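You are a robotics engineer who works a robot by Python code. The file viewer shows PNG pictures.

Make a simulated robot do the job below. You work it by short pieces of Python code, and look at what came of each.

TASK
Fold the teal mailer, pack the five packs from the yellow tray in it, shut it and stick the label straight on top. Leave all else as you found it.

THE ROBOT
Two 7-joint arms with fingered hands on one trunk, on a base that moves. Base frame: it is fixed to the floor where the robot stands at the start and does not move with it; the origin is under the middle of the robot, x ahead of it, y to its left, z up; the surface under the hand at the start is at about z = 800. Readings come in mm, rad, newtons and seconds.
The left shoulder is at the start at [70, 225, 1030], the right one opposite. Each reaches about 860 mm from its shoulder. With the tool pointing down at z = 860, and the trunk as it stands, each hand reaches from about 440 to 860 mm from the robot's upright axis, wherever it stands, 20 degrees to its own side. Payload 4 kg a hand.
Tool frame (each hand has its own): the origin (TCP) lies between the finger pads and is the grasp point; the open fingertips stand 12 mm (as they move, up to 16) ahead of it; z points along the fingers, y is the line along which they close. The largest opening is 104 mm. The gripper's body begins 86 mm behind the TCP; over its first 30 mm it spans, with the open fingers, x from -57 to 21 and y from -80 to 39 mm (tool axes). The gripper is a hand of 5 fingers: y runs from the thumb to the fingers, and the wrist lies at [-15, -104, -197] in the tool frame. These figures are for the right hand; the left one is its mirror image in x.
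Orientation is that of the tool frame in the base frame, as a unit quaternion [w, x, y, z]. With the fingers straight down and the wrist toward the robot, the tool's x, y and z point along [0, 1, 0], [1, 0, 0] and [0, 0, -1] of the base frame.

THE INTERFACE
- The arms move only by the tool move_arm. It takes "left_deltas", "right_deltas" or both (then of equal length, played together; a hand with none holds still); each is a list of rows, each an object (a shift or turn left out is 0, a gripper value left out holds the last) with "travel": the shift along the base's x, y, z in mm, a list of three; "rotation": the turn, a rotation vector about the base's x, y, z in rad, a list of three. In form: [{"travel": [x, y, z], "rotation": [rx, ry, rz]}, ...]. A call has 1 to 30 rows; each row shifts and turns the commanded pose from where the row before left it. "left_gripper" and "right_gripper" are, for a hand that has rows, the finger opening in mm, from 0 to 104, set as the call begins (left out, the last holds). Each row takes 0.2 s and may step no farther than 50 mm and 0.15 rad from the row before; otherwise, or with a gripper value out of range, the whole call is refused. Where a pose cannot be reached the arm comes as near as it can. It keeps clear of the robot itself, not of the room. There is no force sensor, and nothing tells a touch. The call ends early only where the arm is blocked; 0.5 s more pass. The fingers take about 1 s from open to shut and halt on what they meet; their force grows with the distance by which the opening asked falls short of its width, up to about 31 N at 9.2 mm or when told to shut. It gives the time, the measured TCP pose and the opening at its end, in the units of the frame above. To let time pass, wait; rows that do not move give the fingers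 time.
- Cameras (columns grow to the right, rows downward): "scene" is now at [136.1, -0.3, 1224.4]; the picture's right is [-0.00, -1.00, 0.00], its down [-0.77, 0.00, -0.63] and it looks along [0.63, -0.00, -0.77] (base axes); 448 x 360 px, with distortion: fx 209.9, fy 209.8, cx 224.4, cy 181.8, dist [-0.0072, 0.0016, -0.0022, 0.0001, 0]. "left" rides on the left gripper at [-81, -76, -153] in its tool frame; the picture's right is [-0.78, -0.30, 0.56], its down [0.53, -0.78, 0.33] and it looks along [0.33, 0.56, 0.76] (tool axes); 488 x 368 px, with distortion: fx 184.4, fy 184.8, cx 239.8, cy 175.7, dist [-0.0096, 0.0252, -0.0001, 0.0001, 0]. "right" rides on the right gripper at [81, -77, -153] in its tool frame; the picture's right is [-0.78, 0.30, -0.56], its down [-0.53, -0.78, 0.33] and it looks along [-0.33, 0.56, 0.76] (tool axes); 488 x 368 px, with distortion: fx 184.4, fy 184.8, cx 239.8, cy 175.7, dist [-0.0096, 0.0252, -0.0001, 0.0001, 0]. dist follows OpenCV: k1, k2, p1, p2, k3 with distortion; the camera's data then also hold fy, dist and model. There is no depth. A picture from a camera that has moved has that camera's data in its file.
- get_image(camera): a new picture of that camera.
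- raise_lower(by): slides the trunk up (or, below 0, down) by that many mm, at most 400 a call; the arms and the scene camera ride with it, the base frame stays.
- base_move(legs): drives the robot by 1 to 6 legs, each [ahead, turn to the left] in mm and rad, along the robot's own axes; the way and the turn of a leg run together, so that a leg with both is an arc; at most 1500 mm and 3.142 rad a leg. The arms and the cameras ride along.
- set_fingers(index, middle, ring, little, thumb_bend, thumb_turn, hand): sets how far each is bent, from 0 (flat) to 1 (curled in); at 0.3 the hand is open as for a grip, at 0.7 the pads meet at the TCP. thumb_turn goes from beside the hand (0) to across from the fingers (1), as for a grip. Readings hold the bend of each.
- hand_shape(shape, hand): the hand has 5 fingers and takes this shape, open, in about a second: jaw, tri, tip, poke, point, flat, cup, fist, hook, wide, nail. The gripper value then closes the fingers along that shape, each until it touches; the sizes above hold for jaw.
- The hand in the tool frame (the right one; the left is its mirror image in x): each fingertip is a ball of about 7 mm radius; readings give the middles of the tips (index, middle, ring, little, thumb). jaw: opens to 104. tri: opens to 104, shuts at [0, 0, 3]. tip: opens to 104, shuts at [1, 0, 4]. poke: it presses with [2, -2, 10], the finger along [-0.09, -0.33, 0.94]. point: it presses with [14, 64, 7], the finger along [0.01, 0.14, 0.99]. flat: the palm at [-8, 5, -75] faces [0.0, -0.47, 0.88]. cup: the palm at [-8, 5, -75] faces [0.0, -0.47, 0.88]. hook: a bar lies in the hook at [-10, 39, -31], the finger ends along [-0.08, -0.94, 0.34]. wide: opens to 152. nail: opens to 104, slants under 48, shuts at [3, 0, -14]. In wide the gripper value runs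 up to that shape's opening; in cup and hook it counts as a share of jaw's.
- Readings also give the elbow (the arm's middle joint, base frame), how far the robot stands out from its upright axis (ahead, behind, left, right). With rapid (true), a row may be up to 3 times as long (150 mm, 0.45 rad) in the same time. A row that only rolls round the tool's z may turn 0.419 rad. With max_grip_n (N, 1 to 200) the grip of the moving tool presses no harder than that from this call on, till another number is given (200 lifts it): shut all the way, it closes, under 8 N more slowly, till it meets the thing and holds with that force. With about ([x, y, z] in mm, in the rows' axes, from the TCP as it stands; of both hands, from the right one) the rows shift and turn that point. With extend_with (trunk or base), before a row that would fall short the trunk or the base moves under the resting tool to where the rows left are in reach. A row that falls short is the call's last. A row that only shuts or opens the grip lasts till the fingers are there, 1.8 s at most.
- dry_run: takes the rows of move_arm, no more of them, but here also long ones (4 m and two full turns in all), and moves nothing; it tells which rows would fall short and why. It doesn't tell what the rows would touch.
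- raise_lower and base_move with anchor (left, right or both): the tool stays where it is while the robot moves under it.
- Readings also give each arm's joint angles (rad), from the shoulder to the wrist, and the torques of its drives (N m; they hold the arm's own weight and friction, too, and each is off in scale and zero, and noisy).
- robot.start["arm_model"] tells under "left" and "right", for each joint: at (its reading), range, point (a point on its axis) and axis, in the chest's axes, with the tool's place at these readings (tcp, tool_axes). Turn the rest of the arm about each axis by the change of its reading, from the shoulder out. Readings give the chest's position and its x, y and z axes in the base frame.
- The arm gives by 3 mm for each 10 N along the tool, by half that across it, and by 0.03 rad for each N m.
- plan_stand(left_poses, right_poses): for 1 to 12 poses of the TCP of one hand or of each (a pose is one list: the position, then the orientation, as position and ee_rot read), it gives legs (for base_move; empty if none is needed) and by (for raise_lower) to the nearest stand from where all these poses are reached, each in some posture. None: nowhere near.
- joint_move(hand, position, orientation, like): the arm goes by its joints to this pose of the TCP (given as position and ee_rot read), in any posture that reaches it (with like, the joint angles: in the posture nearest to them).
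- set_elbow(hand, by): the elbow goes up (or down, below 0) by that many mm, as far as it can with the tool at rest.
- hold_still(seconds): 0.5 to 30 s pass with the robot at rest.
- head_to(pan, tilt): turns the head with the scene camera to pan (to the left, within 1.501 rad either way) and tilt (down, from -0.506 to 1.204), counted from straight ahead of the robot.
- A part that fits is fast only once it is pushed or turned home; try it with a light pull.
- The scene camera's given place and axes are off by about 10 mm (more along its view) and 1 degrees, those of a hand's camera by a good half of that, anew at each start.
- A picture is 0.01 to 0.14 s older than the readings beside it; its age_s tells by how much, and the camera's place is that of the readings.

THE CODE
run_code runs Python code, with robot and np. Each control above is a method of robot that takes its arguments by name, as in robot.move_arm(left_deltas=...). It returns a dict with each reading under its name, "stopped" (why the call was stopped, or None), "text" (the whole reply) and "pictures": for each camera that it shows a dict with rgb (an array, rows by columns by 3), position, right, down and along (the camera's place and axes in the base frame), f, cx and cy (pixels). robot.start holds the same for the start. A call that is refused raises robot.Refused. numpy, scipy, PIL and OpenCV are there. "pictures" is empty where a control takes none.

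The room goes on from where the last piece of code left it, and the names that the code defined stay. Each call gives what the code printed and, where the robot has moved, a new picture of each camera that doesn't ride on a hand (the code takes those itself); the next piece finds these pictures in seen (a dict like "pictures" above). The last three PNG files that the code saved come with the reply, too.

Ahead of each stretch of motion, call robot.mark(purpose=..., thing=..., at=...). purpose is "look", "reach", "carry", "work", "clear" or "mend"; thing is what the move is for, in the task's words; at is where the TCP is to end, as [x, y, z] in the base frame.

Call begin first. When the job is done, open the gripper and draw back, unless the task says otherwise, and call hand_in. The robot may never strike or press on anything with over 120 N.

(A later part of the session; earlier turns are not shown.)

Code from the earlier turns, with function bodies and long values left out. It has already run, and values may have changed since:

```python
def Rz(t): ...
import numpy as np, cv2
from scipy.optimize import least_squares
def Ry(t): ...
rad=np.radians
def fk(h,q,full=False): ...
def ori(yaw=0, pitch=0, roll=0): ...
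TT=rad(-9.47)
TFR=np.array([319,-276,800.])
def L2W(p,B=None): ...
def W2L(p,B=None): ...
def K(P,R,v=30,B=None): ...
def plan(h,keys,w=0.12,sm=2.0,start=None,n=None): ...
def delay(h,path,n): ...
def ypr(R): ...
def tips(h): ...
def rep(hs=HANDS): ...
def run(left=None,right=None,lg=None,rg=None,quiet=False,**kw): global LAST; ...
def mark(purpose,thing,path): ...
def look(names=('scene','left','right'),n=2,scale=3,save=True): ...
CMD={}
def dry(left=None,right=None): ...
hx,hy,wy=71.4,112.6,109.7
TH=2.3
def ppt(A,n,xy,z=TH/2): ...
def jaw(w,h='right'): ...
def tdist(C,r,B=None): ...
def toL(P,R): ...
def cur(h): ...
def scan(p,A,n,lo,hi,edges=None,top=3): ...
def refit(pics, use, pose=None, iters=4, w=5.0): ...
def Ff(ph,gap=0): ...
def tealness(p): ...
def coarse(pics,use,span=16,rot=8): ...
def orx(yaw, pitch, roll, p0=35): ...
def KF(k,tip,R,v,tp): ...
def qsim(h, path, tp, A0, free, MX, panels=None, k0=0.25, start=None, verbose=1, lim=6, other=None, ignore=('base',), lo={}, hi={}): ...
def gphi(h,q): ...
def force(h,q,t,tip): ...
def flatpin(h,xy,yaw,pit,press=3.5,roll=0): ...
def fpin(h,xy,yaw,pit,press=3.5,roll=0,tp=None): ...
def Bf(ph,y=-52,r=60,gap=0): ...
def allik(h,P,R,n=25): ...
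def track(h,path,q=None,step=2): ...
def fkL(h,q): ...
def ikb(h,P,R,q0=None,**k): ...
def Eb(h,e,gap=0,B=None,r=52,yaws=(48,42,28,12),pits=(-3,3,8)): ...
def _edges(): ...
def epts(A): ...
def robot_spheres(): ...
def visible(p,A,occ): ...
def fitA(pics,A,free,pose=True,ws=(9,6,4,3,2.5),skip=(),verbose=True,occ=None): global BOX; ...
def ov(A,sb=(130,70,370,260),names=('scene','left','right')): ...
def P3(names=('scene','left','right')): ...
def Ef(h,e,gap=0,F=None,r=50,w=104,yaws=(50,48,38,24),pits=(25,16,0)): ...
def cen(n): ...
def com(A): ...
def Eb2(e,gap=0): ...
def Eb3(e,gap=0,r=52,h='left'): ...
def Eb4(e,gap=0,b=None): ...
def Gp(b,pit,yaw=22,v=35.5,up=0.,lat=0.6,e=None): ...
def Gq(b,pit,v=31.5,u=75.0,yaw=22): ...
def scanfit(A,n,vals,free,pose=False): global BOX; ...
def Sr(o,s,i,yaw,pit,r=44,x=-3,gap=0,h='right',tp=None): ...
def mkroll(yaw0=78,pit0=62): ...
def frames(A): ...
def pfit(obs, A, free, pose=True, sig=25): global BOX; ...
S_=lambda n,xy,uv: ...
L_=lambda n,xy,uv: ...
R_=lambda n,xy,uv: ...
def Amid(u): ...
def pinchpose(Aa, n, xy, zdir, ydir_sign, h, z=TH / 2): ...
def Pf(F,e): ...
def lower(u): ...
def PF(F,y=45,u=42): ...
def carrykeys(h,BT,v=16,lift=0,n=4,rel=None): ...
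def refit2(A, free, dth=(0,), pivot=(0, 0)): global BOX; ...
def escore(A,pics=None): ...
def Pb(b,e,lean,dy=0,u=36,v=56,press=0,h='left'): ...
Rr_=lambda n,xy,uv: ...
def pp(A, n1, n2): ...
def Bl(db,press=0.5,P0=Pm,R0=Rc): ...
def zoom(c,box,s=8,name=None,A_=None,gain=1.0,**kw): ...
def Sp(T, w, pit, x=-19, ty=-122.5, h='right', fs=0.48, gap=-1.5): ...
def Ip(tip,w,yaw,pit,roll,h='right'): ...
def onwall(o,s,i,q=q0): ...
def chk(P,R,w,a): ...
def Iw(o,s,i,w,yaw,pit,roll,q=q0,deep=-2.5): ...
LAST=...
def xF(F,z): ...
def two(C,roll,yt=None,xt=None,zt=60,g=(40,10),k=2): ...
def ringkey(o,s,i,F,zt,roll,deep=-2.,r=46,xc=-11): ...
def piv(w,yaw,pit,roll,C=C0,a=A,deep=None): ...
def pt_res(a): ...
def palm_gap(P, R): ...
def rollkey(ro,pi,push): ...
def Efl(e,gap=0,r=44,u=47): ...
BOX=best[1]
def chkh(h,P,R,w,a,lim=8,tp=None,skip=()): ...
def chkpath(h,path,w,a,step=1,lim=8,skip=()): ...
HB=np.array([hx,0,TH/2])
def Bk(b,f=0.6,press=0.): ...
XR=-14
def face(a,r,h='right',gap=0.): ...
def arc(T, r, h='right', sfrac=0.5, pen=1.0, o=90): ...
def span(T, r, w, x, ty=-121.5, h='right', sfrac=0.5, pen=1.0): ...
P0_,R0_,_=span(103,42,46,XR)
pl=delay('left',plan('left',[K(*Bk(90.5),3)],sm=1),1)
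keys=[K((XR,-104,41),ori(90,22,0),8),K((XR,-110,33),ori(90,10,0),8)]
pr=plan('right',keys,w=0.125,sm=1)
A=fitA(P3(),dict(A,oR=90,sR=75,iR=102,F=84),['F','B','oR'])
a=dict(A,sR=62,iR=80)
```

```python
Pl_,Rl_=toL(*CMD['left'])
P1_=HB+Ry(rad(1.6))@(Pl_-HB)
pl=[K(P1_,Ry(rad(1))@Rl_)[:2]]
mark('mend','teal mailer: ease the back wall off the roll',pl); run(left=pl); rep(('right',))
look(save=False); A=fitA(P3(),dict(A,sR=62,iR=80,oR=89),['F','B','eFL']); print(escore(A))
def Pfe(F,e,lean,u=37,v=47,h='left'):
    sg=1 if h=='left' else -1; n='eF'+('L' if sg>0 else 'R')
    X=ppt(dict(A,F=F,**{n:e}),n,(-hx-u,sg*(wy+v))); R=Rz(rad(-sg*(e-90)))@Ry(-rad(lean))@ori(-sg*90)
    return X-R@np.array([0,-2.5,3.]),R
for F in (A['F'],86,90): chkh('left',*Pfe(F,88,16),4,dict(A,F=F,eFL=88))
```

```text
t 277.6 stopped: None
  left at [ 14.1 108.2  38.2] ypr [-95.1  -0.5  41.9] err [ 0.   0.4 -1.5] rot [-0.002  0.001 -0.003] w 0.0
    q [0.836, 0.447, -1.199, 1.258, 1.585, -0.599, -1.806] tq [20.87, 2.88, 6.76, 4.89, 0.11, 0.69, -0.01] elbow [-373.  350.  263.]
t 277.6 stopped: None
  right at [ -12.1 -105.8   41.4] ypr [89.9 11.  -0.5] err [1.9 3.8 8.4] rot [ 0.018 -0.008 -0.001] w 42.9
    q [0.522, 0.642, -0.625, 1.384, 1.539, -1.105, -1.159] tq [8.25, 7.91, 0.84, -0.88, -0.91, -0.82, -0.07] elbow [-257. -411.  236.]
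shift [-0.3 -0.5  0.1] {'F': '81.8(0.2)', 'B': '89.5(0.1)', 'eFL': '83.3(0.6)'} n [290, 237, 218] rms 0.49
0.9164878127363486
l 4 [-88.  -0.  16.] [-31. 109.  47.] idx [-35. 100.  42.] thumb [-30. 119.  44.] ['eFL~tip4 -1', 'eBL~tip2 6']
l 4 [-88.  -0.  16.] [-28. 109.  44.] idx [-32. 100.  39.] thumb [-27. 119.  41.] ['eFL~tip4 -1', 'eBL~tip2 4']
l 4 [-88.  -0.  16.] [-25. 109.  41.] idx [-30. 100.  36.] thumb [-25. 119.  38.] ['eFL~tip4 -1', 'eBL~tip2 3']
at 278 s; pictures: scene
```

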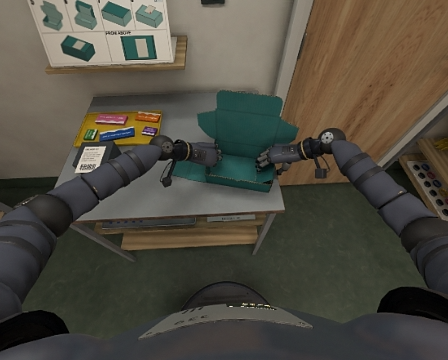

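```python
Pf0,Rf0=Pfe(A['F'],87,16)
pl=plan('left',[K((10,110,41),Ry(-rad(38))@ori(-93),6),K(Pf0+[0,1,0],Rf0,16)],w=0.14,sm=1.5)
chkpath('left',pl,28,dict(A,eBL=90)); dry(left=pl)
mark('mend','teal mailer: draw the front wall upright by its left ear',pl)
run(left=pl,lg=28,quiet=True)
run(left=[K(Pf0,Rf0)[:2]],lg=0,max_grip_n=25); rep(('right',))
look(save=False); A=fitA(P3(),A,['F','B','eFL','eBL']); print(escore(A)); ov(A,names=('left','right'))
```

```text
l 28 [-94.6  -1.3  40.1] [ 12. 109.  40.] idx [ 9. 88. 33.] thumb [ 16. 131.  39.] []
l 28 [-92.4  -1.5  34.2] [  3. 110.  42.] idx [-1. 89. 35.] thumb [  5. 132.  40.] []
l 28 [-89.9  -0.7  26.2] [-12. 110.  44.] idx [-15.  90.  38.] thumb [-11. 132.  42.] ['eFL~tip4 6']
l 28 [-87.8  -0.1  18.9] [-26. 111.  47.] idx [-29.  90.  41.] thumb [-25. 132.  44.] ['eFL~tip4 8']
l 28 [-87.  -0.  16.] [-31. 111.  47.] idx [-35.  90.  42.] thumb [-31. 132.  45.] []
dry 5 rows: every row is in reach
t 281.8 stopped: None
  left at [-30.8 107.9  46.2] ypr [-87.  -0.  16.] err [ 0.2 -1.7 -1.1] rot [ 0. -0. -0.] w 0.3
    q [0.963, 0.438, -1.276, 1.276, 1.545, -0.897, -1.279] tq [20.9, 1.02, 7.93, 4.31, 0.35, 0.69, -0.04] elbow [-348.  354.  293.]
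t 281.8 stopped: None
  right at [ -12.  -105.3   41.4] ypr [89.8 10.9 -0.4] err [1.9 3.8 8.4] rot [ 0.015 -0.007 -0.   ] w 41.1
    q [0.522, 0.642, -0.625, 1.384, 1.539, -1.107, -1.157] tq [8.31, 7.94, 1.01, -0.22, -0.85, -0.59, -0.11] elbow [-258. -410.  236.]
shift [-0.  -0.9  0.3] {'F': '81.8(0.2)', 'B': '79.8(0.1)', 'eFL': '86.1(1.0)', 'eBL': '86.4(1.4)'} n [298, 213, 232] rms 0.47
0.9406220425678133
at 282 s; pictures: scene, left.png, right.png
```

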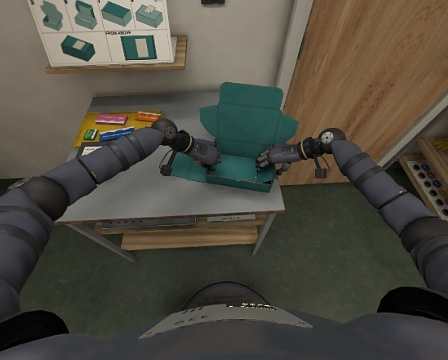

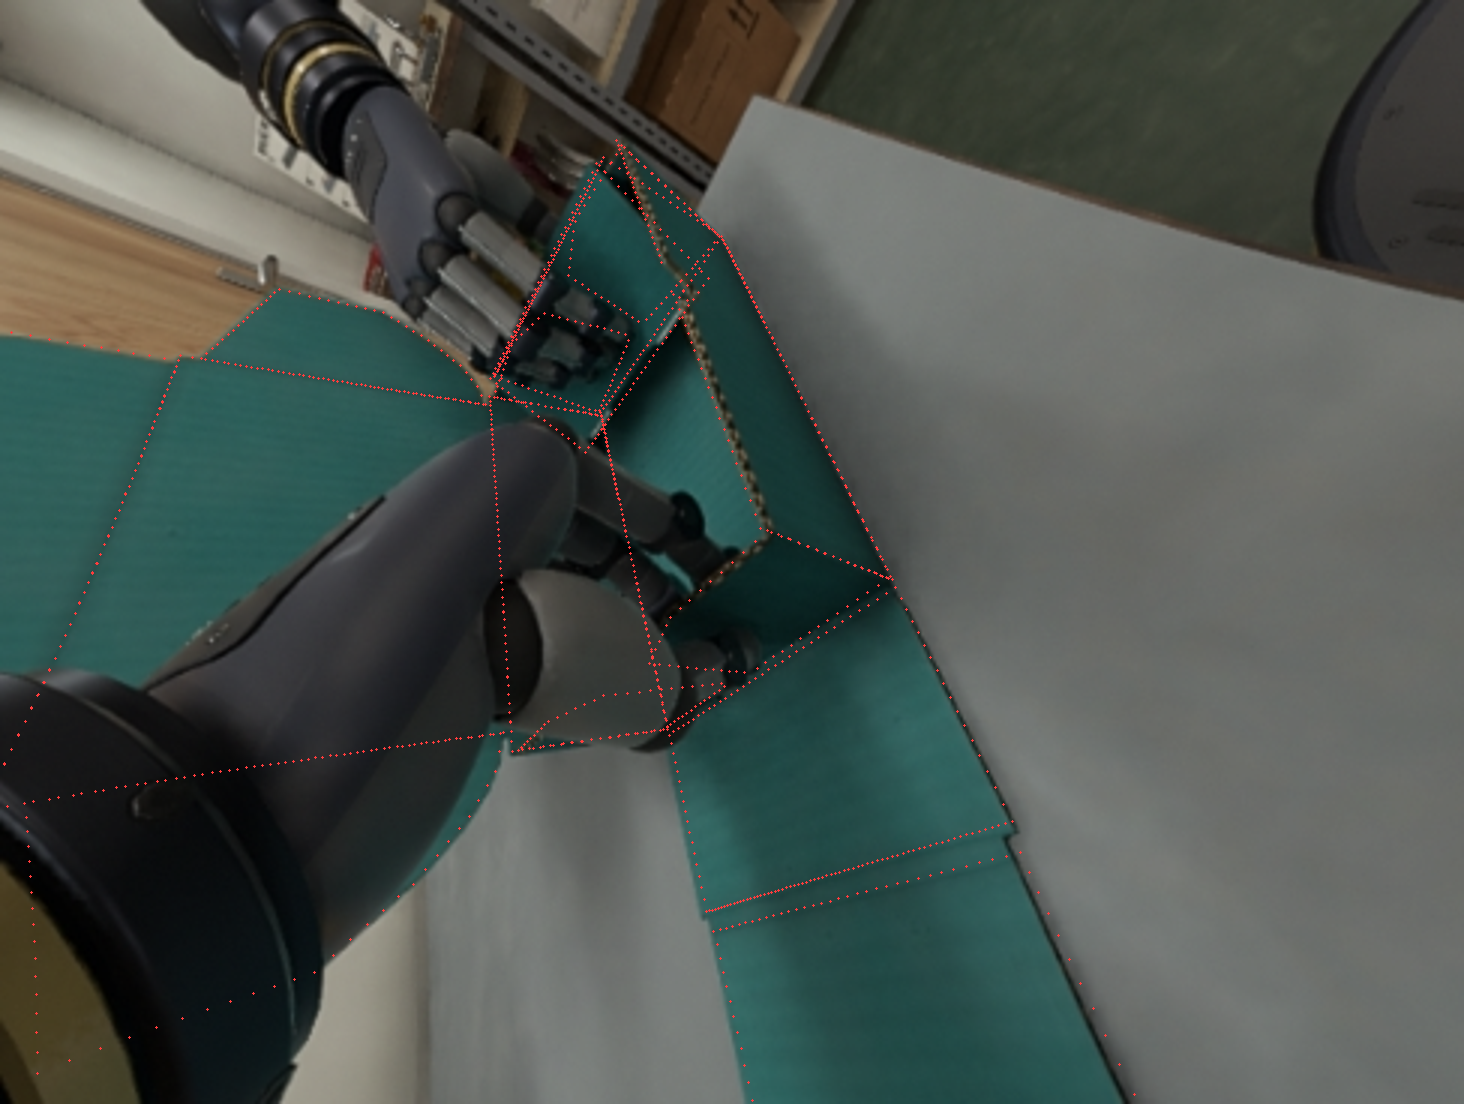

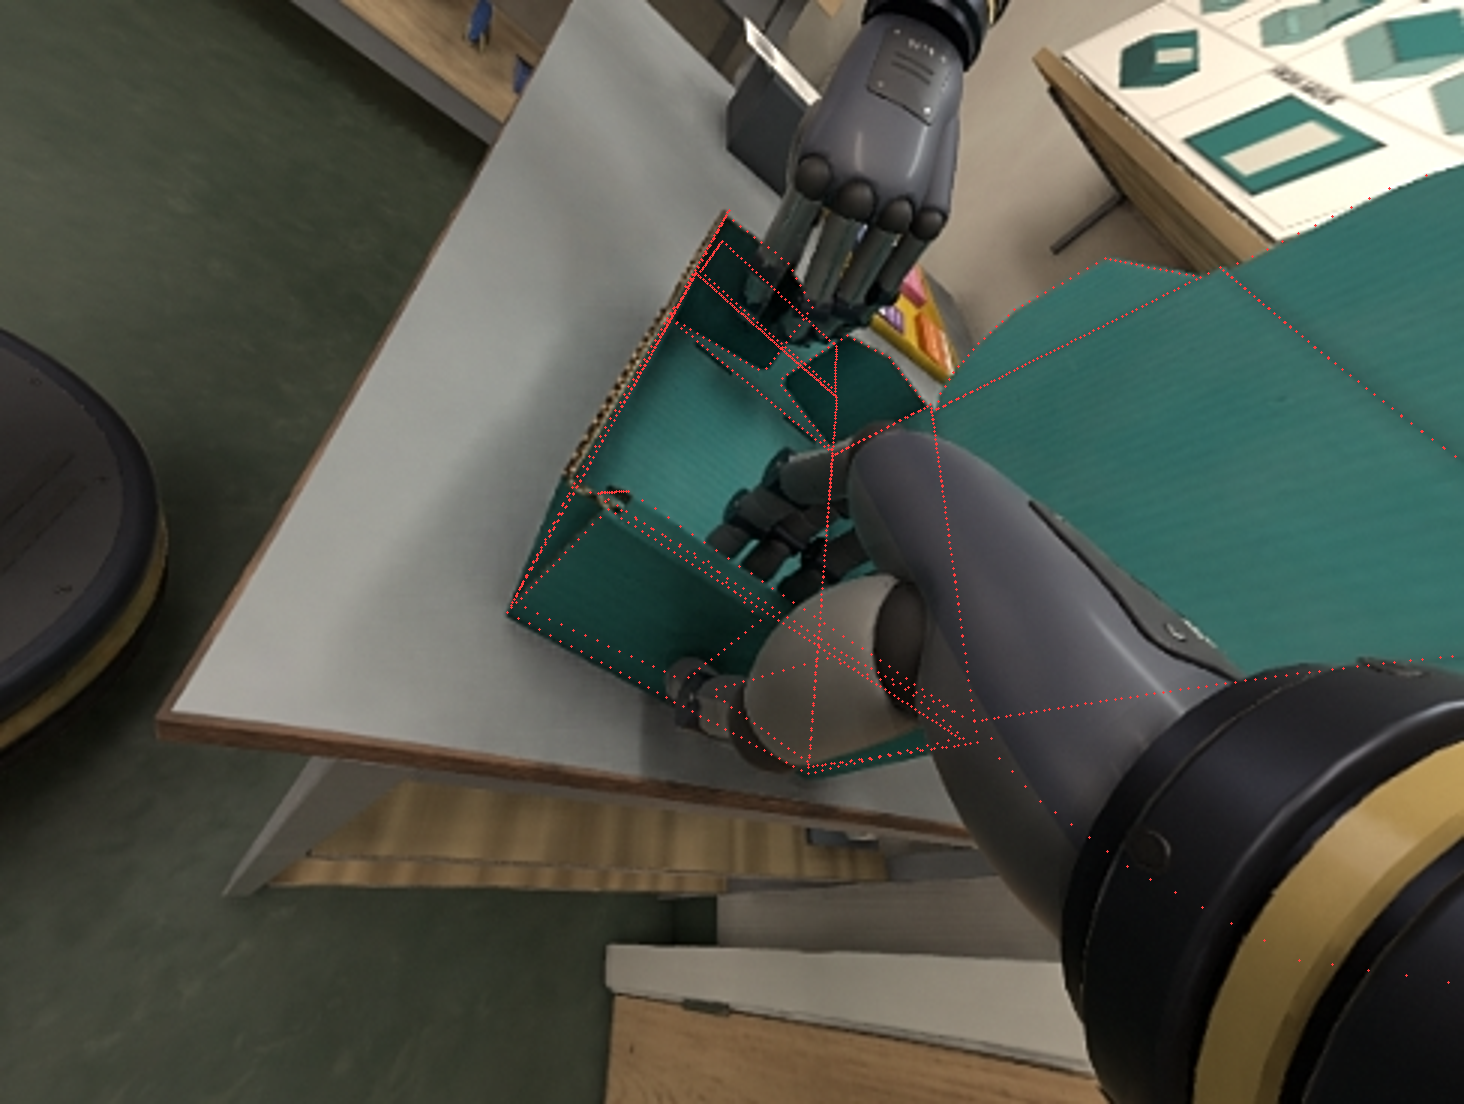

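```python
print([k for k in LAST if 'chest' in k], LAST.get('chest_position'))
data=[('right',[0.442,0.625,-0.501,1.384,1.696,-1.103,-1.279],[14.79,5.18,2.85,4.81,0.89,0.21,-0.03],'free'),
('right',[0.386,0.564,-0.408,1.253,1.843,-1.143,-1.508],[12.2,5.82,2.22,4.59,0.69,-0.18,-0.04],'light'),
('right',[0.576,0.585,-0.745,1.389,1.356,-1.175,-1.04],[9.64,3.8,0.52,1.6,-0.285,-0.41,-0.10],'pin'),
('right',[0.522,0.642,-0.625,1.384,1.539,-1.105,-1.159],[7.95,8.24,0.88,-0.3,-0.89,-0.69,-0.09],'jam')]
def gmodel(h,q):
    p,R,ax,pt=fk(h,q,True); pts=[(pt[1]+pt[3])/2,(pt[3]+pt[5])/2,p+R@np.array([-10,-45,-120.])]; G=np.zeros((7,3))
    for k,(c,nj) in enumerate(zip(pts,(3,5,7))):
        for j in range(nj): G[j,k]=ax[j]@np.cross((c-pt[j])/1000,[0,0,9.81])
    return G,p,R,ax,pt
G=gmodel('right',data[0][1])[0]; m=np.linalg.lstsq(G,data[0][2],rcond=None)[0]; off=np.array(data[0][2])-G@m; print(m.round(2),off.round(2))
hd=-0.161
for h,q,tq,nm in data[1:]:
    G,p,R,ax,pt=gmodel(h,q); d=np.array(tq)-G@m-off
    Jv=np.cross(ax,(p-pt)/1000); Rb=Rz(BOX[3]-hd); J=np.c_[Jv@Rb,ax@Rb]; W=np.diag(1/np.array([1.2,1.2,0.6,0.6,0.25,0.25,0.08]))
    Aa=np.r_[W@J,np.diag([1/40,1/40,1/60,1/1.,1/1.,1/1.])]; s=np.linalg.lstsq(Aa,np.r_[-W@d,np.zeros(6)],rcond=None)[0]
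    print(nm,'dtau',d.round(2),'force on hand',s[:3].round(1),'moment',s[3:].round(2),'sd',np.sqrt(np.diag(np.linalg.inv(Aa.T@Aa))).round(1))
print('table frame of box corners',[((L2W((x,y,0))-TFR)@Rz(TT))[:2].round() for x,y in ((-hx,-hy),(hx,-hy),(hx,hy),(-hx,hy))])
zoom('left',(150,30,260,170),9,name='a',gain=1.6); zoom('left',(150,30,260,170),9,name='b',A_=A,gain=1.6)
```

```text
['chest position', 'chest axes'] None
[4.2  1.89 1.17] [ 1.63 -1.09 -2.44 -0.3  -0.09 -0.03 -0.08]
light dtau [-2.22  0.57  0.   -0.5  -0.3  -0.19 -0.01] force on hand [2.6 2.3 1. ] moment [-0.14  0.23  0.35] sd [3.3 1.9 1.9 0.5 0.4 0.7]
pin dtau [-6.28  0.45 -2.52 -2.87 -0.92 -0.66 -0.06] force on hand [ 1.1  1.6 10.5] moment [-0.27 -0.    0.05] sd [3.  2.2 1.8 0.5 0.6 0.4]
jam dtau [-7.51  3.49 -2.27 -4.81 -1.65 -0.96 -0.05] force on hand [ 1.   7.5 11.7] moment [-0.87 -0.04  0.13] sd [3.2 2.1 1.8 0.5 0.6 0.5]
table frame of box corners [array([66., 43.]), array([205.,   8.]), array([260., 227.]), array([121., 261.])]
at 282 s; pictures: a.png, b.png
```

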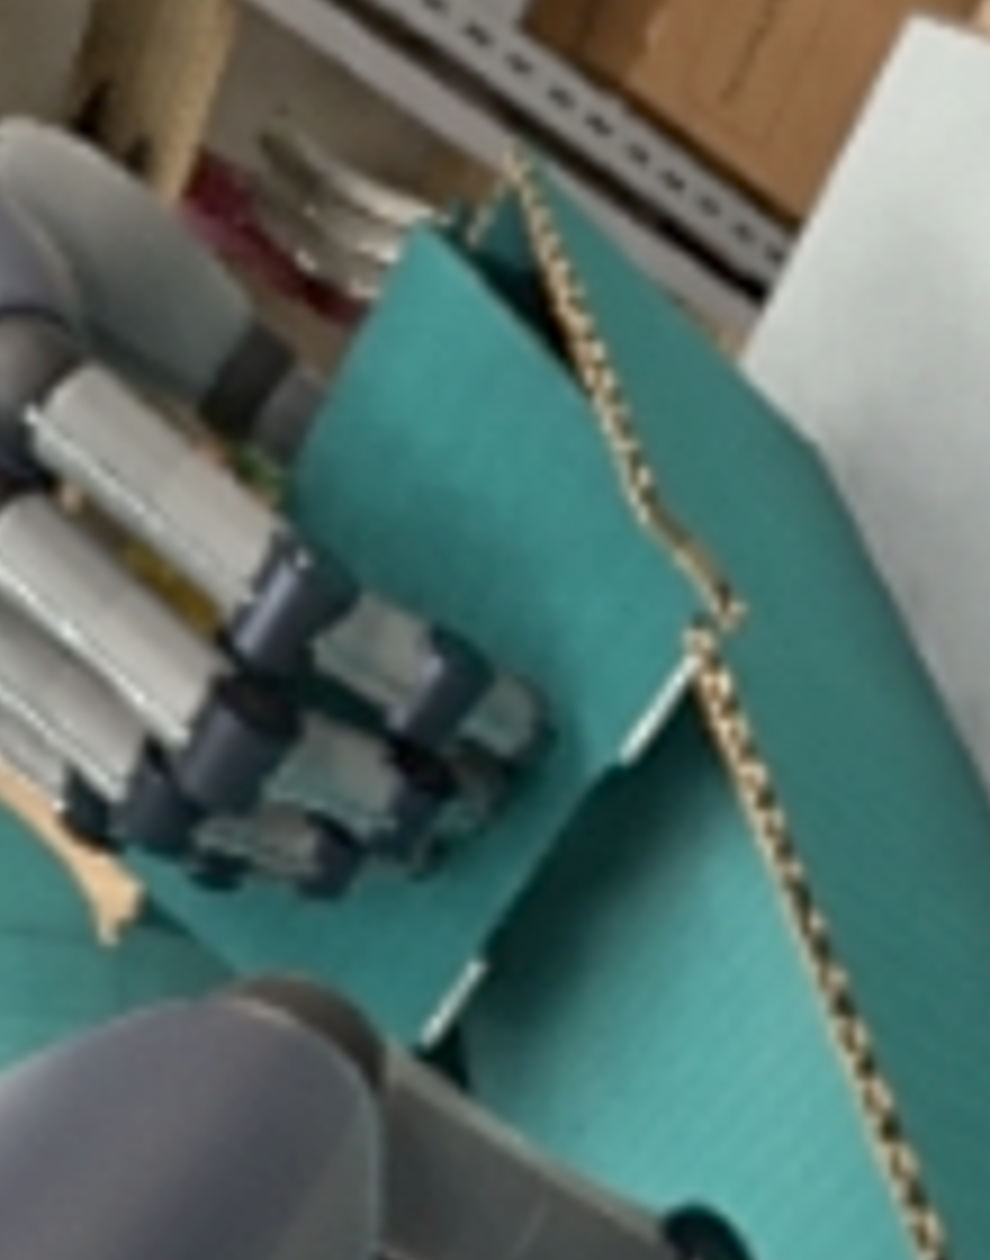

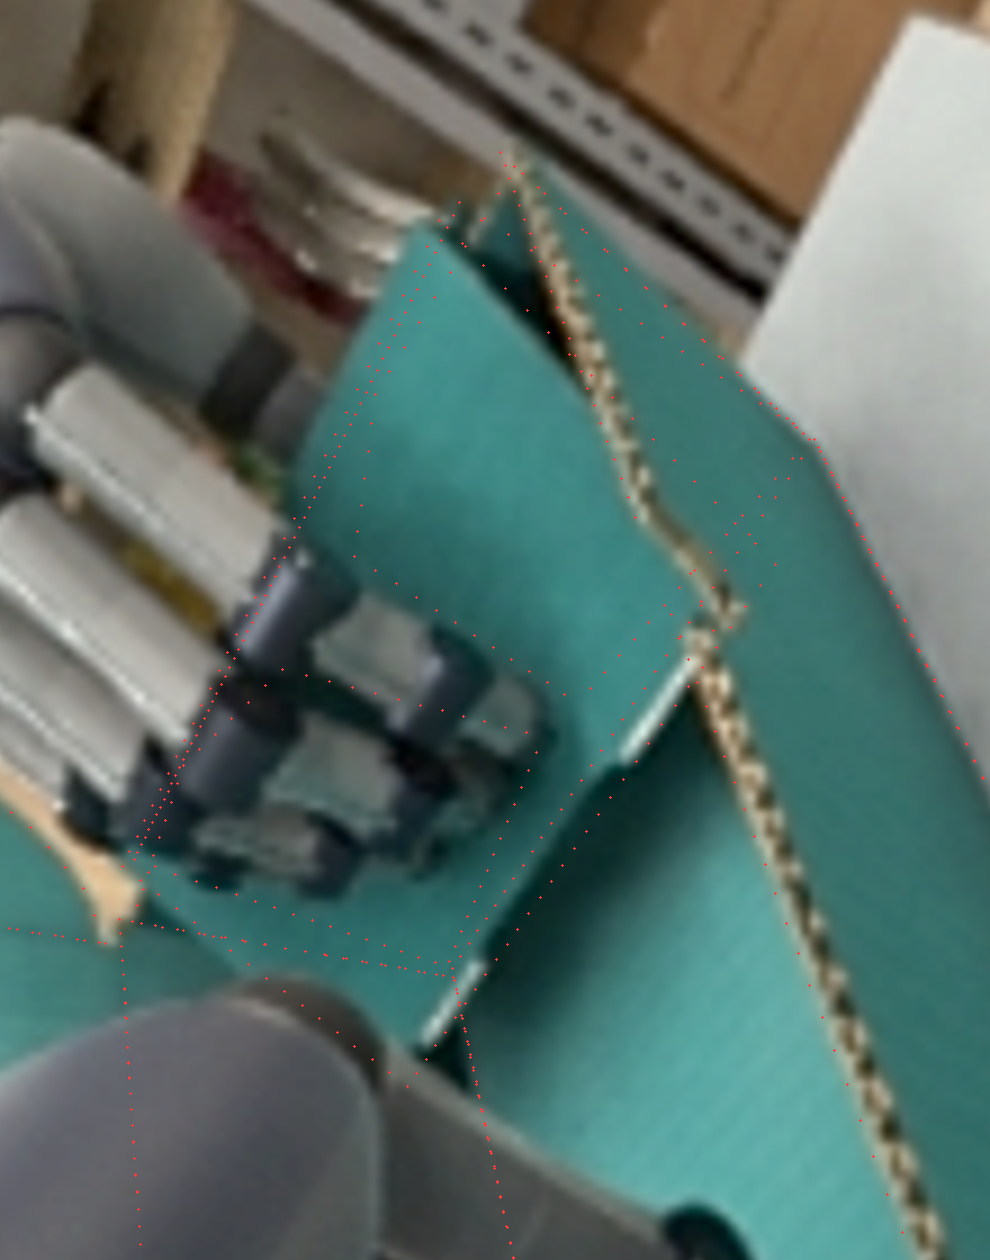

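```python
HF=np.array([-hx,0,TH/2]); PF0,RF0=toL(*CMD['left']); FL0=A['F']
def Fk(F,f=0.6,press=0.): return HF+Ry(rad(F-FL0))@(PF0-HF)-[0,0,press], Ry(rad((F-FL0)*f))@RF0
pl=plan('left',[K(*Fk(F),3.5) for F in (85,89.5)],w=0.06,sm=1.5)
mark('work','teal mailer: draw the front wall upright',pl); run(left=pl); rep(('right',))
look(n=4,save=False); A=fitA(P3(),dict(A,F=88),['F','B','iR']); print(escore(A),tips('right').round(1)); zoom('left',(130,30,280,190),7,name='a',A_=A,gain=1.6); zoom('right',(160,130,280,230),10,name='b',gain=1.8)
```

```text
t 283.1 stopped: None
  left at [-27.  109.9  45.1] ypr [-87.4   0.2  11.6] err [-2.4 -0.8  3.6] rot [-0.007 -0.004 -0.003] w 0.3
    q [0.988, 0.379, -1.264, 1.157, 1.606, -0.981, -1.316] tq [19.02, -0.55, 5.27, 1.92, -0.34, 1.36, -0.12] elbow [-327.  341.  297.]
t 283.1 stopped: None
  right at [ -12.5 -105.8   41.2] ypr [89.5 10.8 -0.5] err [1.9 2.4 8.2] rot [ 0.014 -0.009 -0.001] w 40.7
    q [0.524, 0.642, -0.627, 1.382, 1.536, -1.105, -1.155] tq [8.46, 6.57, 0.78, 1.14, -0.33, -0.97, -0.01] elbow [-260. -408.  236.]
shift [ 2.3 -2.2 -1.3] {'F': '81.5(0.2)', 'B': '80.2(0.1)', 'iR': '77.5(0.4)'} n [306, 221, 228] rms 0.48
0.941491916490407 [[ -19.7  -68.7   43.4]
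 [  -1.8  -67.5   45. ]
 [  14.2  -71.    47.5]
 [  27.6  -75.6   59. ]
 [ -12.2 -120.7   35.1]]
at 283 s; pictures: scene, a.png, b.png
```

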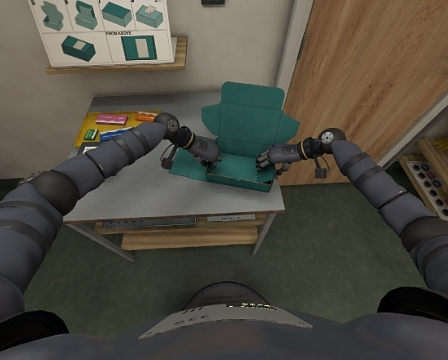

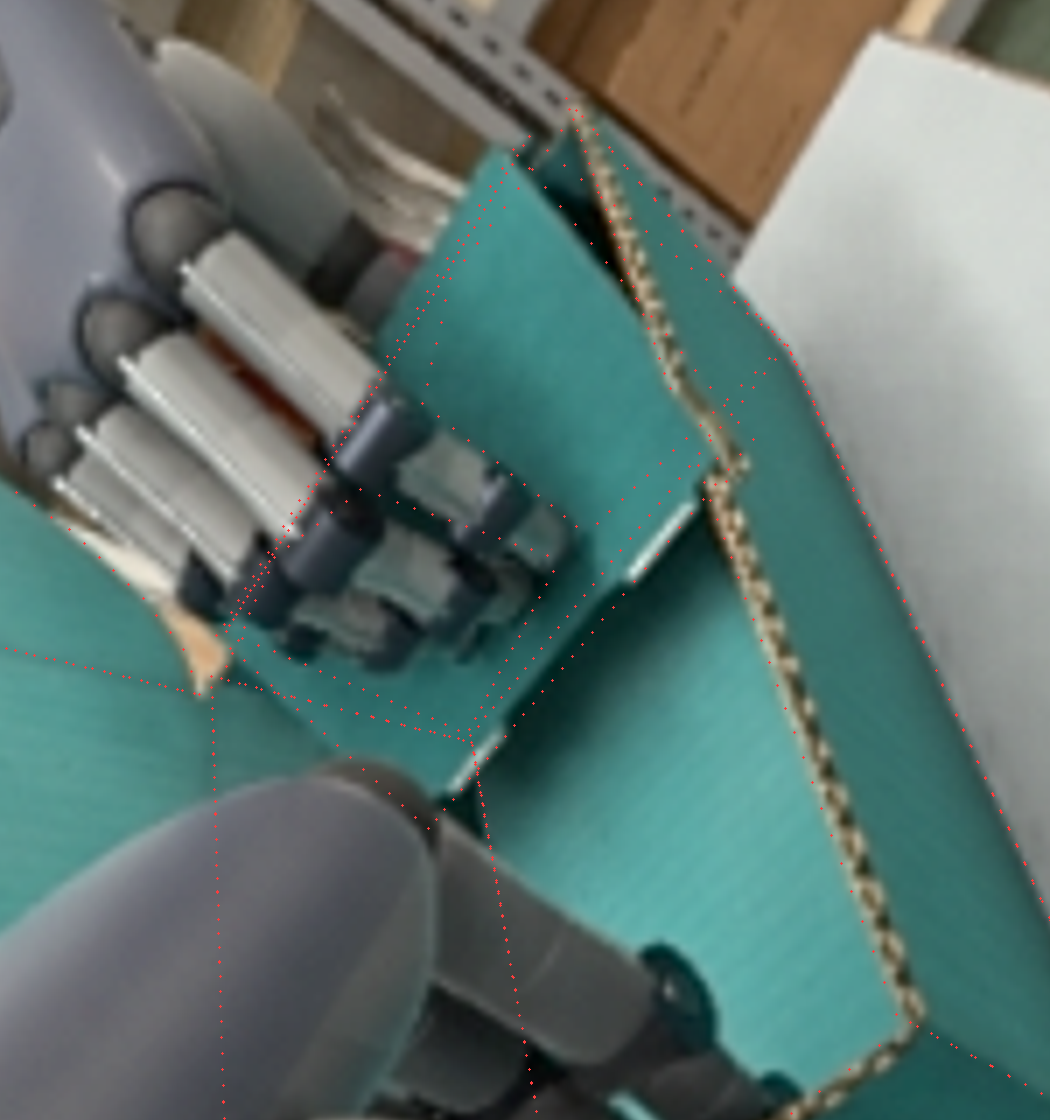

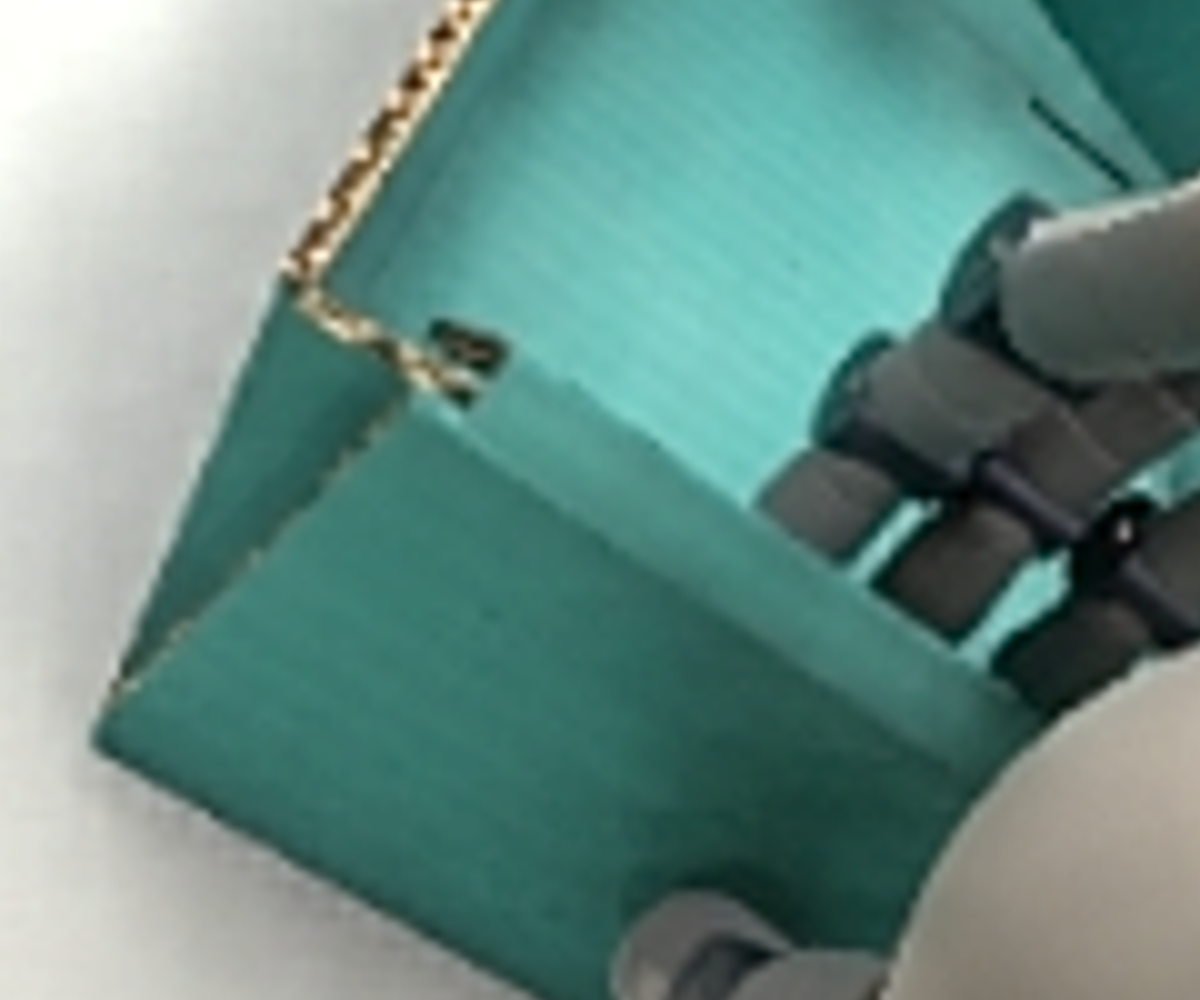

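```python
A.update(sR=62.,iR=78.,oR=88.3)
def eartop(a,n,v,r=7.0):
    sx=-1 if n[1]=='F' else 1; sg=1 if n[2]=='L' else -1; u=70.5-2.5*v/41.6
    return ppt(a,n,(sx*(hx+u+r),sg*(wy+v)))
def both(a,v=33,dz=0.,h='left'):
    c='L' if h=='left' else 'R'; T=eartop(a,'eF'+c,v,7.3); I=eartop(a,'eB'+c,v,7.0); L=np.linalg.norm(I-T)
    ws=np.arange(0,104.1,0.25); w=ws[np.argmin([abs(np.linalg.norm(jaw(x,h)[0]-jaw(x,h)[4])-L) for x in ws])]; tp=jaw(w,h)
    s=least_squares(lambda x:(ori(x[0],x[1])@(tp[0]-tp[4])-(I-T))[1:],[0,0]).x; R=ori(*s); return (I+T)/2-R@(tp[0]+tp[4])/2+[0,0,dz],R,w
a0=dict(A,eFL=86,eBL=85.5); a1=dict(a0,F=89,B=89)
for a in (a0,a1):
    P,R,w=both(a); chkh('left',P,R,w,a,14)
Pb0,Rb0,w0=both(a0,dz=9)
keys=[K((-28,112,70),ori(-86,0,8),16),K((-26,114,97),ori(-74,0,4),22),K(Pb0+[-12,0,14],ori(-25),22),K(Pb0,Rb0,12)]
pl=plan('left',keys,w=0.4,sm=1.6); n=len(pl); pl=plan('left',keys,w=0.13,sm=1.6)
chkpath('left',pl,lambda i:min(w0,20+20*i),a0); dry(left=pl)
```

```text
l 87.5 [3.5 0.6 0. ] [  1. 115.  84.] idx [ 52. 112.  81.] thumb [-50. 112.  81.] ['eFL~tip4 -1', 'eBL~tip0 -1']
l 65.0 [4.5 0.4 0. ] [  0. 115.  80.] idx [ 40. 112.  77.] thumb [-40. 112.  78.] ['lid~pip0 13', 'eFL~tip4 -1', 'eBL~tip0 -1', 'wL~pip1 9']
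l 20 [-86.   -0.2  10.8] [-29. 112.  47.] idx [-33.  95.  42.] thumb [-30. 130.  44.] []
l 40 [-85.9  -0.1   9.2] [-29. 112.  60.] idx [-32.  85.  55.] thumb [-30. 140.  57.] []
l 60 [-83.    0.1   7.2] [-28. 113.  75.] idx [-29.  75.  71.] thumb [-32. 150.  73.] []
l 80 [-76.7   0.1   5. ] [-26. 113.  90.] idx [-21.  67.  86.] thumb [-37. 160.  87.] []
l 87.5 [-69.7   0.1   3.7] [-25. 114.  98.] idx [-13.  65.  94.] thumb [-42. 162.  95.] []
l 87.5 [-62.5   0.3   3.1] [-22. 114.  99.] idx [-4. 67. 96.] thumb [-46. 160.  97.] []
l 87.5 [-55.4   0.4   2.5] [-20. 114. 101.] idx [ 4. 70. 98.] thumb [-49. 157.  98.] []
l 87.5 [-48.2   0.4   1.9] [-18. 115. 102.] idx [11. 73. 99.] thumb [-52. 153.  99.] []
l 87.5 [-41.    0.4   1.3] [-16. 115. 104.] idx [ 18.  77. 101.] thumb [-54. 149. 101.] []
l 87.5 [-33.9   0.3   0.7] [-14. 115. 105.] idx [ 25.  82. 102.] thumb [-56. 144. 102.] []
l 87.5 [-26.7   0.1   0.2] [-11. 115. 106.] idx [ 31.  87. 103.] thumb [-57. 138. 103.] []
l 87.5 [-19.5   0.1   0. ] [ -8. 115. 104.] idx [ 37.  93. 101.] thumb [-57. 132. 102.] []
l 87.5 [-12.3   0.3   0. ] [ -5. 115. 101.] idx [42. 99. 98.] thumb [-56. 126.  98.] []
l 87.5 [-5.1  0.4  0. ] [ -2. 115.  97.] idx [ 47. 105.  94.] thumb [-54. 120.  94.] []
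l 87.5 [1.1 0.5 0. ] [  0. 115.  94.] idx [ 51. 110.  91.] thumb [-51. 114.  91.] []
l 87.5 [3.5 0.6 0. ] [  1. 115.  93.] idx [ 52. 112.  90.] thumb [-50. 112.  90.] ['eFL~tip4 8', 'eBL~tip0 8']
dry 16 rows: every row is in reach
at 283 s; pictures: scene
```

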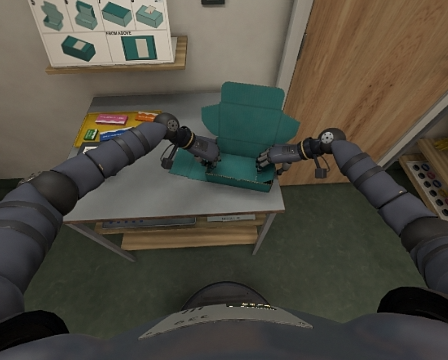

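```python
mark('reach','teal mailer: tops of both left ears',[K(*both(a0)[:2])[:2]]); run(left=pl,lg=w0,max_grip_n=200); rep(('right',))
look(n=4,save=False); A=fitA(P3(),dict(A,eFL=86,eBL=85.5),['F','B','eFL','eBL']); print(escore(A)); print(tips('left').round(1)); print(eartop(A,'eFL',33).round(1),eartop(A,'eBL',33).round(1))
zoom('left',(130,100,330,300),6,name='a',A_=A,gain=1.3,pts=tips('left')[[0,4]]); zoom('right',(200,20,340,160),8,name='b',A_=A,gain=1.3,pts=tips('left')[[0,4]]); zoom('scene',(160,120,260,210),12,name='c',A_=A,pts=tips('left')[[0,4]])
```

```text
t 286.8 stopped: None
  left at [  1.4 114.7  91.6] ypr [ 3.4  0.9 -0.2] err [ 0.2 -0.4 -1.2] rot [-0.003 -0.005 -0.002] w 85.8
    q [0.986, 0.36, -1.286, 1.489, 0.504, -1.152, 0.951] tq [22.82, -0.31, 7.89, 4.13, -0.59, 0.64, -0.09] elbow [-340.  329.  295.]
t 286.8 stopped: None
  right at [ -11.4 -103.2   39.5] ypr [90.7 10.7 -0.2] err [3.  3.2 6.5] rot [ 0.012 -0.003 -0.002] w 41.3
    q [0.522, 0.642, -0.627, 1.382, 1.536, -1.107, -1.155] tq [8.84, 6.69, 0.94, 0.65, -0.56, -0.57, -0.17] elbow [-253. -412.  240.]
shift [ 0.9  0.6 -0.5] {'F': '81.2(0.2)', 'B': '80.4(0.1)', 'eFL': '85.2(0.6)', 'eBL': '83.5(0.5)'} n [336, 211, 239] rms 0.48
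0.913948637328802
[[ 51.  111.2  88.1]
 [ 49.8 127.7  88.4]
 [ 48.3 144.8  92.1]
 [ 47.6 158.5 108.6]
 [-51.6 110.4  87.5]]
[-50.5 112.5  80.8] [ 51.7 113.5  81.1]
at 287 s; pictures: scene, a.png, b.png, c.png
```

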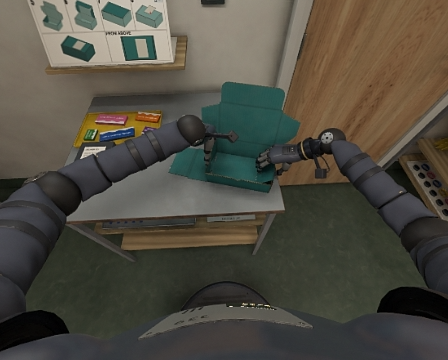

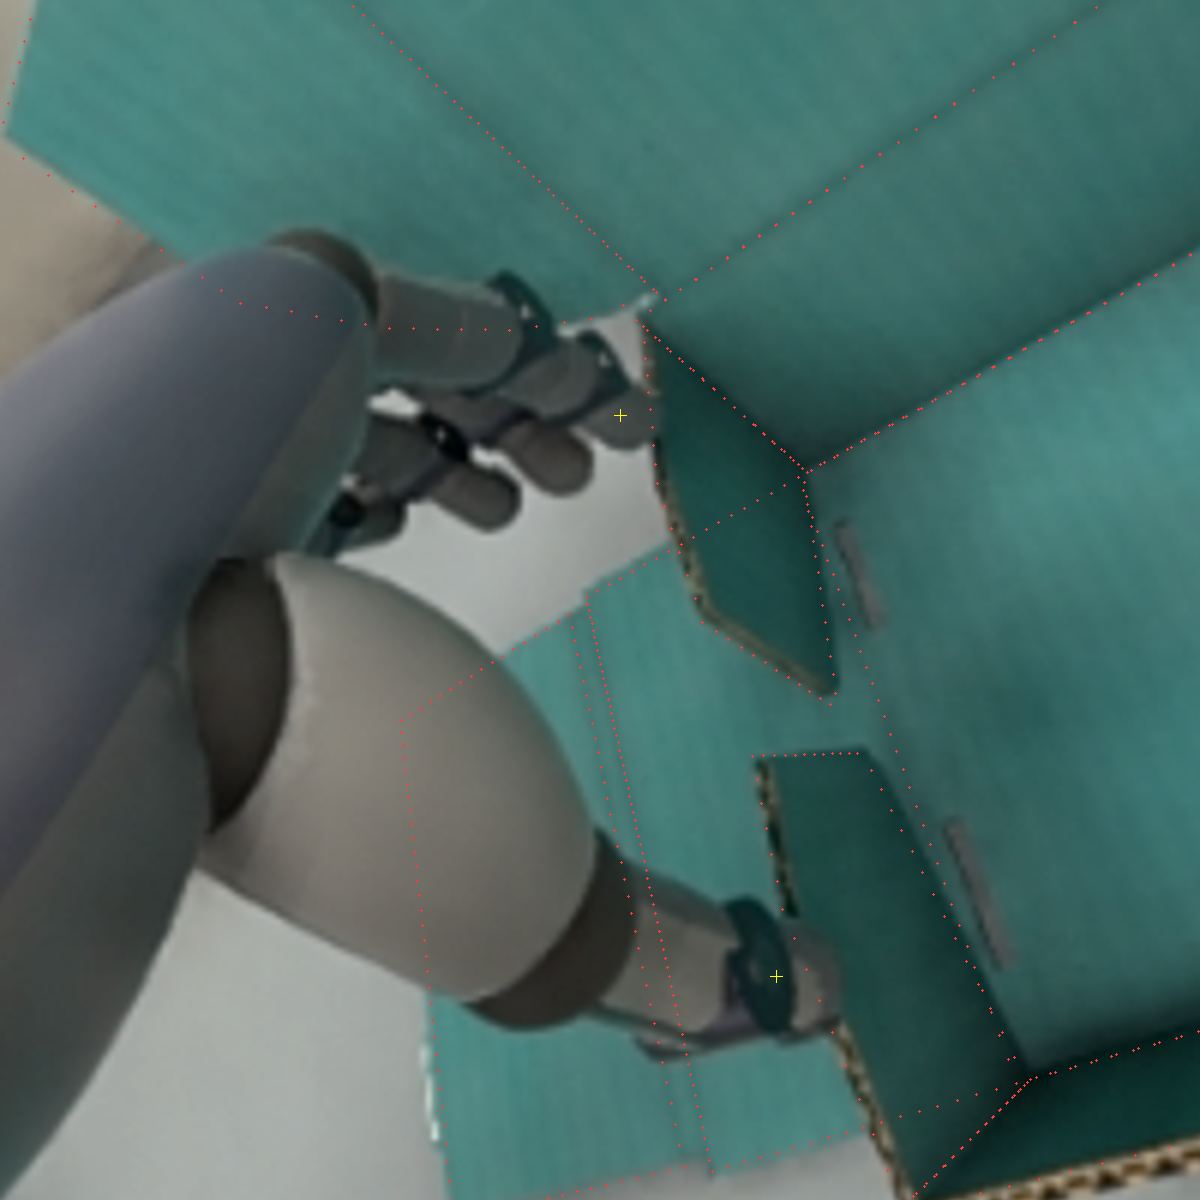

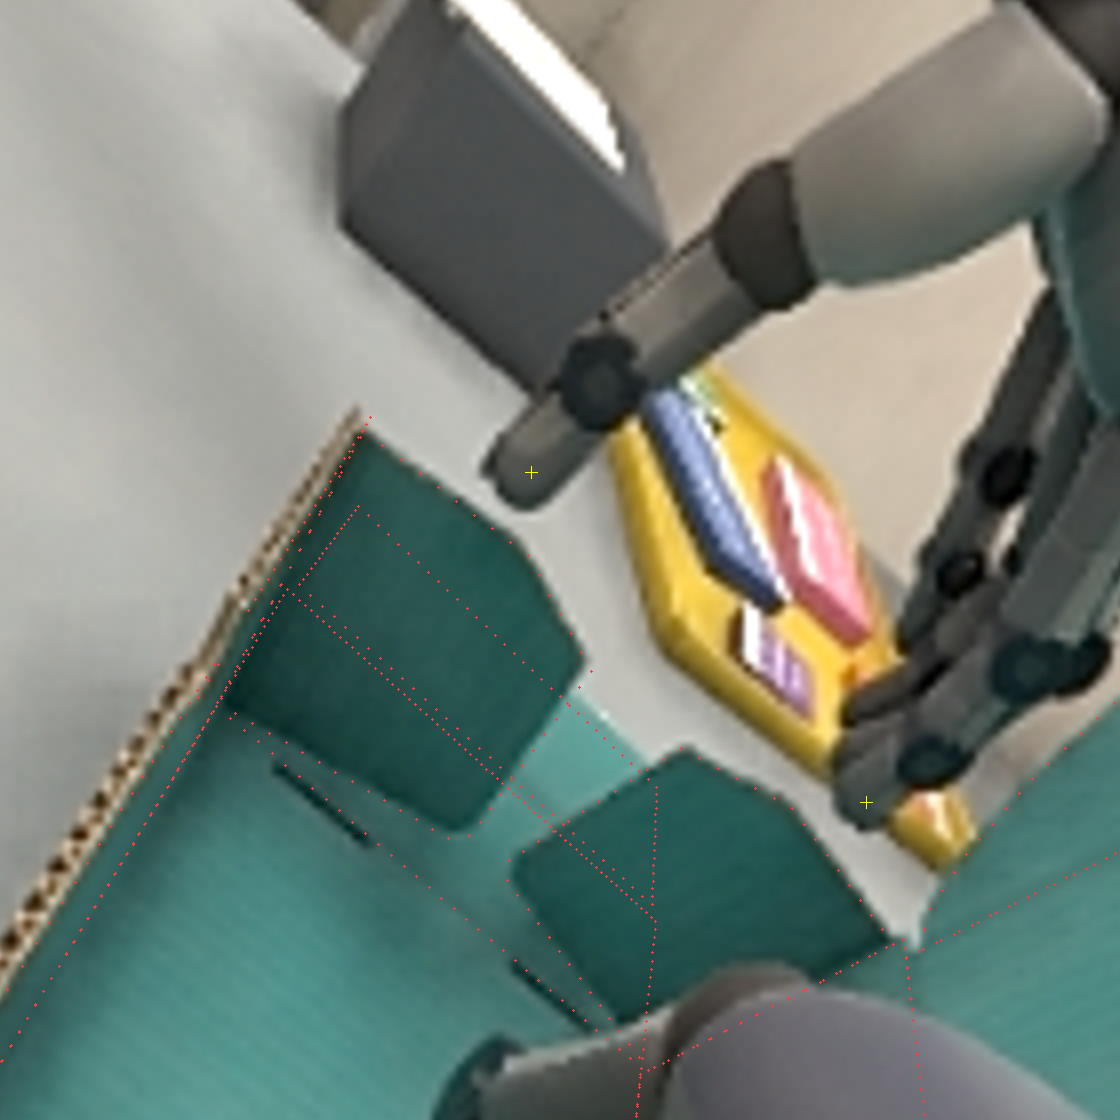

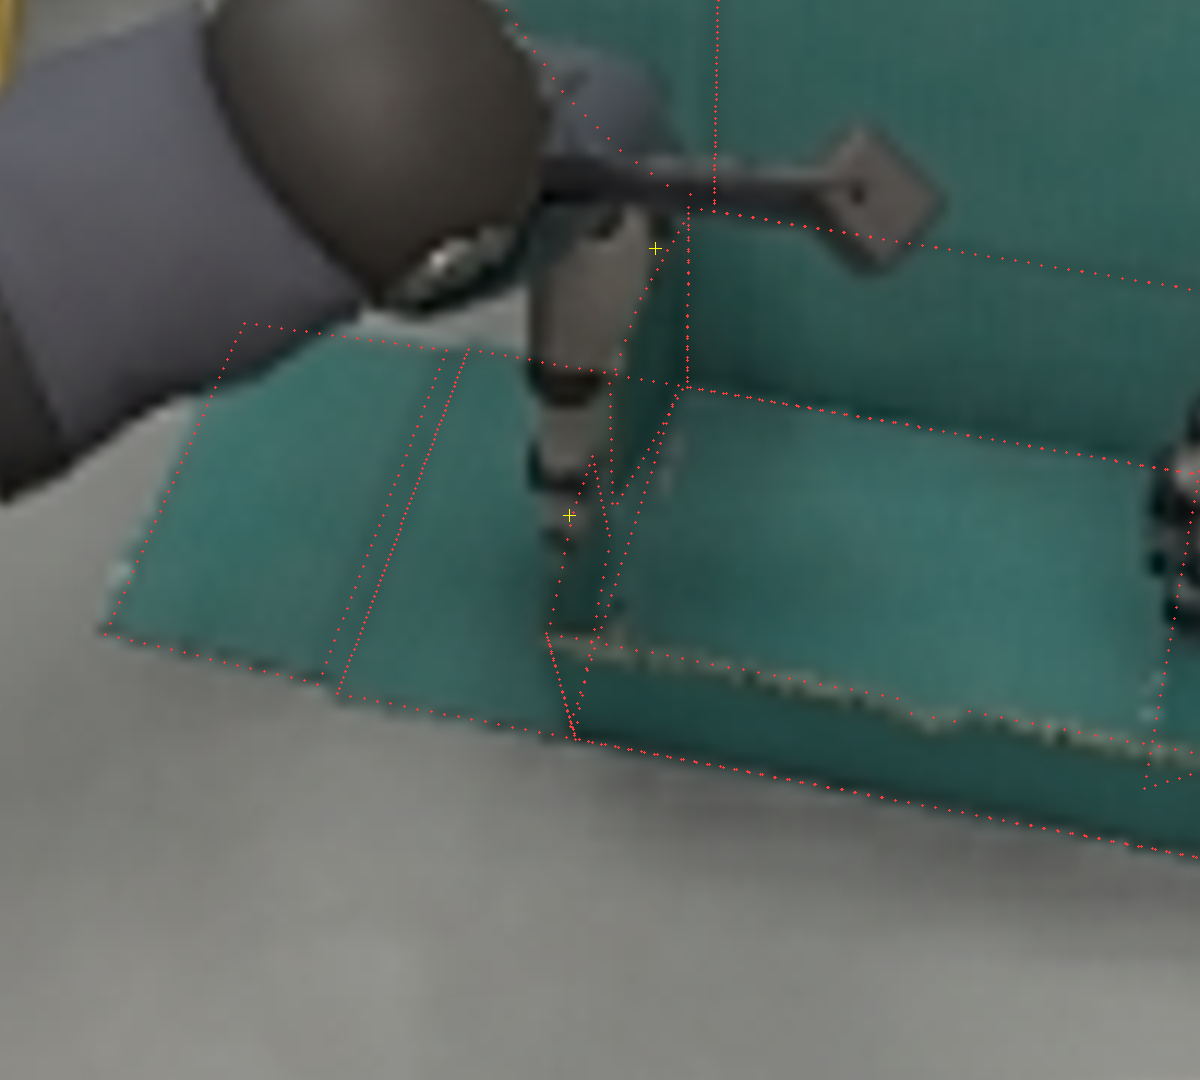

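```python
Pl_,Rl_=toL(*CMD['left']); print(Pl_.round(1))
PLb=Pl_+[0,2.4,-9.5]; RLb=ori(3.6,0.2,0)
pl=plan('left',[K(Pl_+[0,2.4,-3],RLb,5),K(PLb,RLb,4)],sm=1)
mark('work','teal mailer: hold front and back wall upright by the left ears',pl); run(left=pl); rep(('right',))
Pr_,Rr_0=toL(*CMD['right']); print(Pr_.round(1),ypr(Rr_0))
pr=plan('right',[K(Pr_+[0,2,8],ori(90,12,0),5)],sm=1)
run(right=pr,rg=44); rep(('left',))
look(n=4,save=False); A=fitA(P3(),A,['F','B','eFL','eBL','iR']); print(escore(A)); print(tips('left').round(1)); print(eartop(A,'eFL',33).round(1),eartop(A,'eBL',33).round(1))
zoom('left',(130,100,330,300),6,name='a',A_=A,gain=1.3,pts=tips('left')[[0,4]]); zoom('right',(160,20,340,220),6,name='b',A_=A,gain=1.3,pts=tips('left')[[0,4]])
```

```text
[ -0.7 114.5  92.8]
t 287.9 stopped: None
  left at [ -0.4 115.9  83.7] ypr [ 3.9  0.5 -0.2] err [ 0.3 -1.   0.4] rot [-0.004 -0.006  0.005] w 85.8
    q [0.976, 0.358, -1.286, 1.471, 0.506, -1.134, 0.942] tq [18.77, 0.45, 6.31, 3.73, -0.33, 0.12, -0.11] elbow [-342.  327.  292.]
t 287.9 stopped: None
  right at [ -11.4 -103.9   39.5] ypr [91.2 10.7 -0.2] err [2.8 3.1 6.5] rot [ 0.013 -0.003 -0.002] w 41.3
    q [0.522, 0.642, -0.627, 1.381, 1.536, -1.105, -1.154] tq [9.03, 6.65, 0.97, 0.73, -0.56, -0.65, -0.2] elbow [-254. -416.  237.]
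[ -14.2 -107.1   33. ] [91.4 10.   0. ]
t 288.9 stopped: None
  right at [ -14.1 -104.8   41.9] ypr [90.2 11.9 -0. ] err [0.1 0.3 0.9] rot [-0.002 -0.001  0.003] w 44.2
    q [0.503, 0.648, -0.609, 1.395, 1.55, -1.089, -1.152] tq [14.58, 5.65, 2.88, 3.94, 0.65, 0.05, 0.05] elbow [-258. -417.  235.]
t 288.9 stopped: None
  left at [ -0.5 116.1  83.4] ypr [ 3.9  0.5 -0.3] err [ 0.2 -0.8  0.1] rot [-0.005 -0.005  0.005] w 88.9
    q [0.977, 0.358, -1.286, 1.471, 0.506, -1.136, 0.942] tq [18.07, -0.45, 5.61, 3.06, -0.22, 0.04, -0.16] elbow [-346.  328.  294.]
shift [-0.6 -1.6 -0.1] {'F': '81.6(0.2)', 'B': '80.4(0.1)', 'eFL': '84.0(0.8)', 'eBL': '82.5(0.5)', 'iR': '75.7(0.4)'} n [317, 192, 244] rms 0.49
0.9096230385471663
[[ 51.4 114.9  79.6]
 [ 50.2 131.4  79.9]
 [ 48.7 148.5  83.5]
 [ 48.1 162.3 100. ]
 [-53.9 113.4  79.6]]
[-50.  113.2  80.7] [ 51.8 114.   81.1]
at 289 s; pictures: scene, a.png, b.png
```

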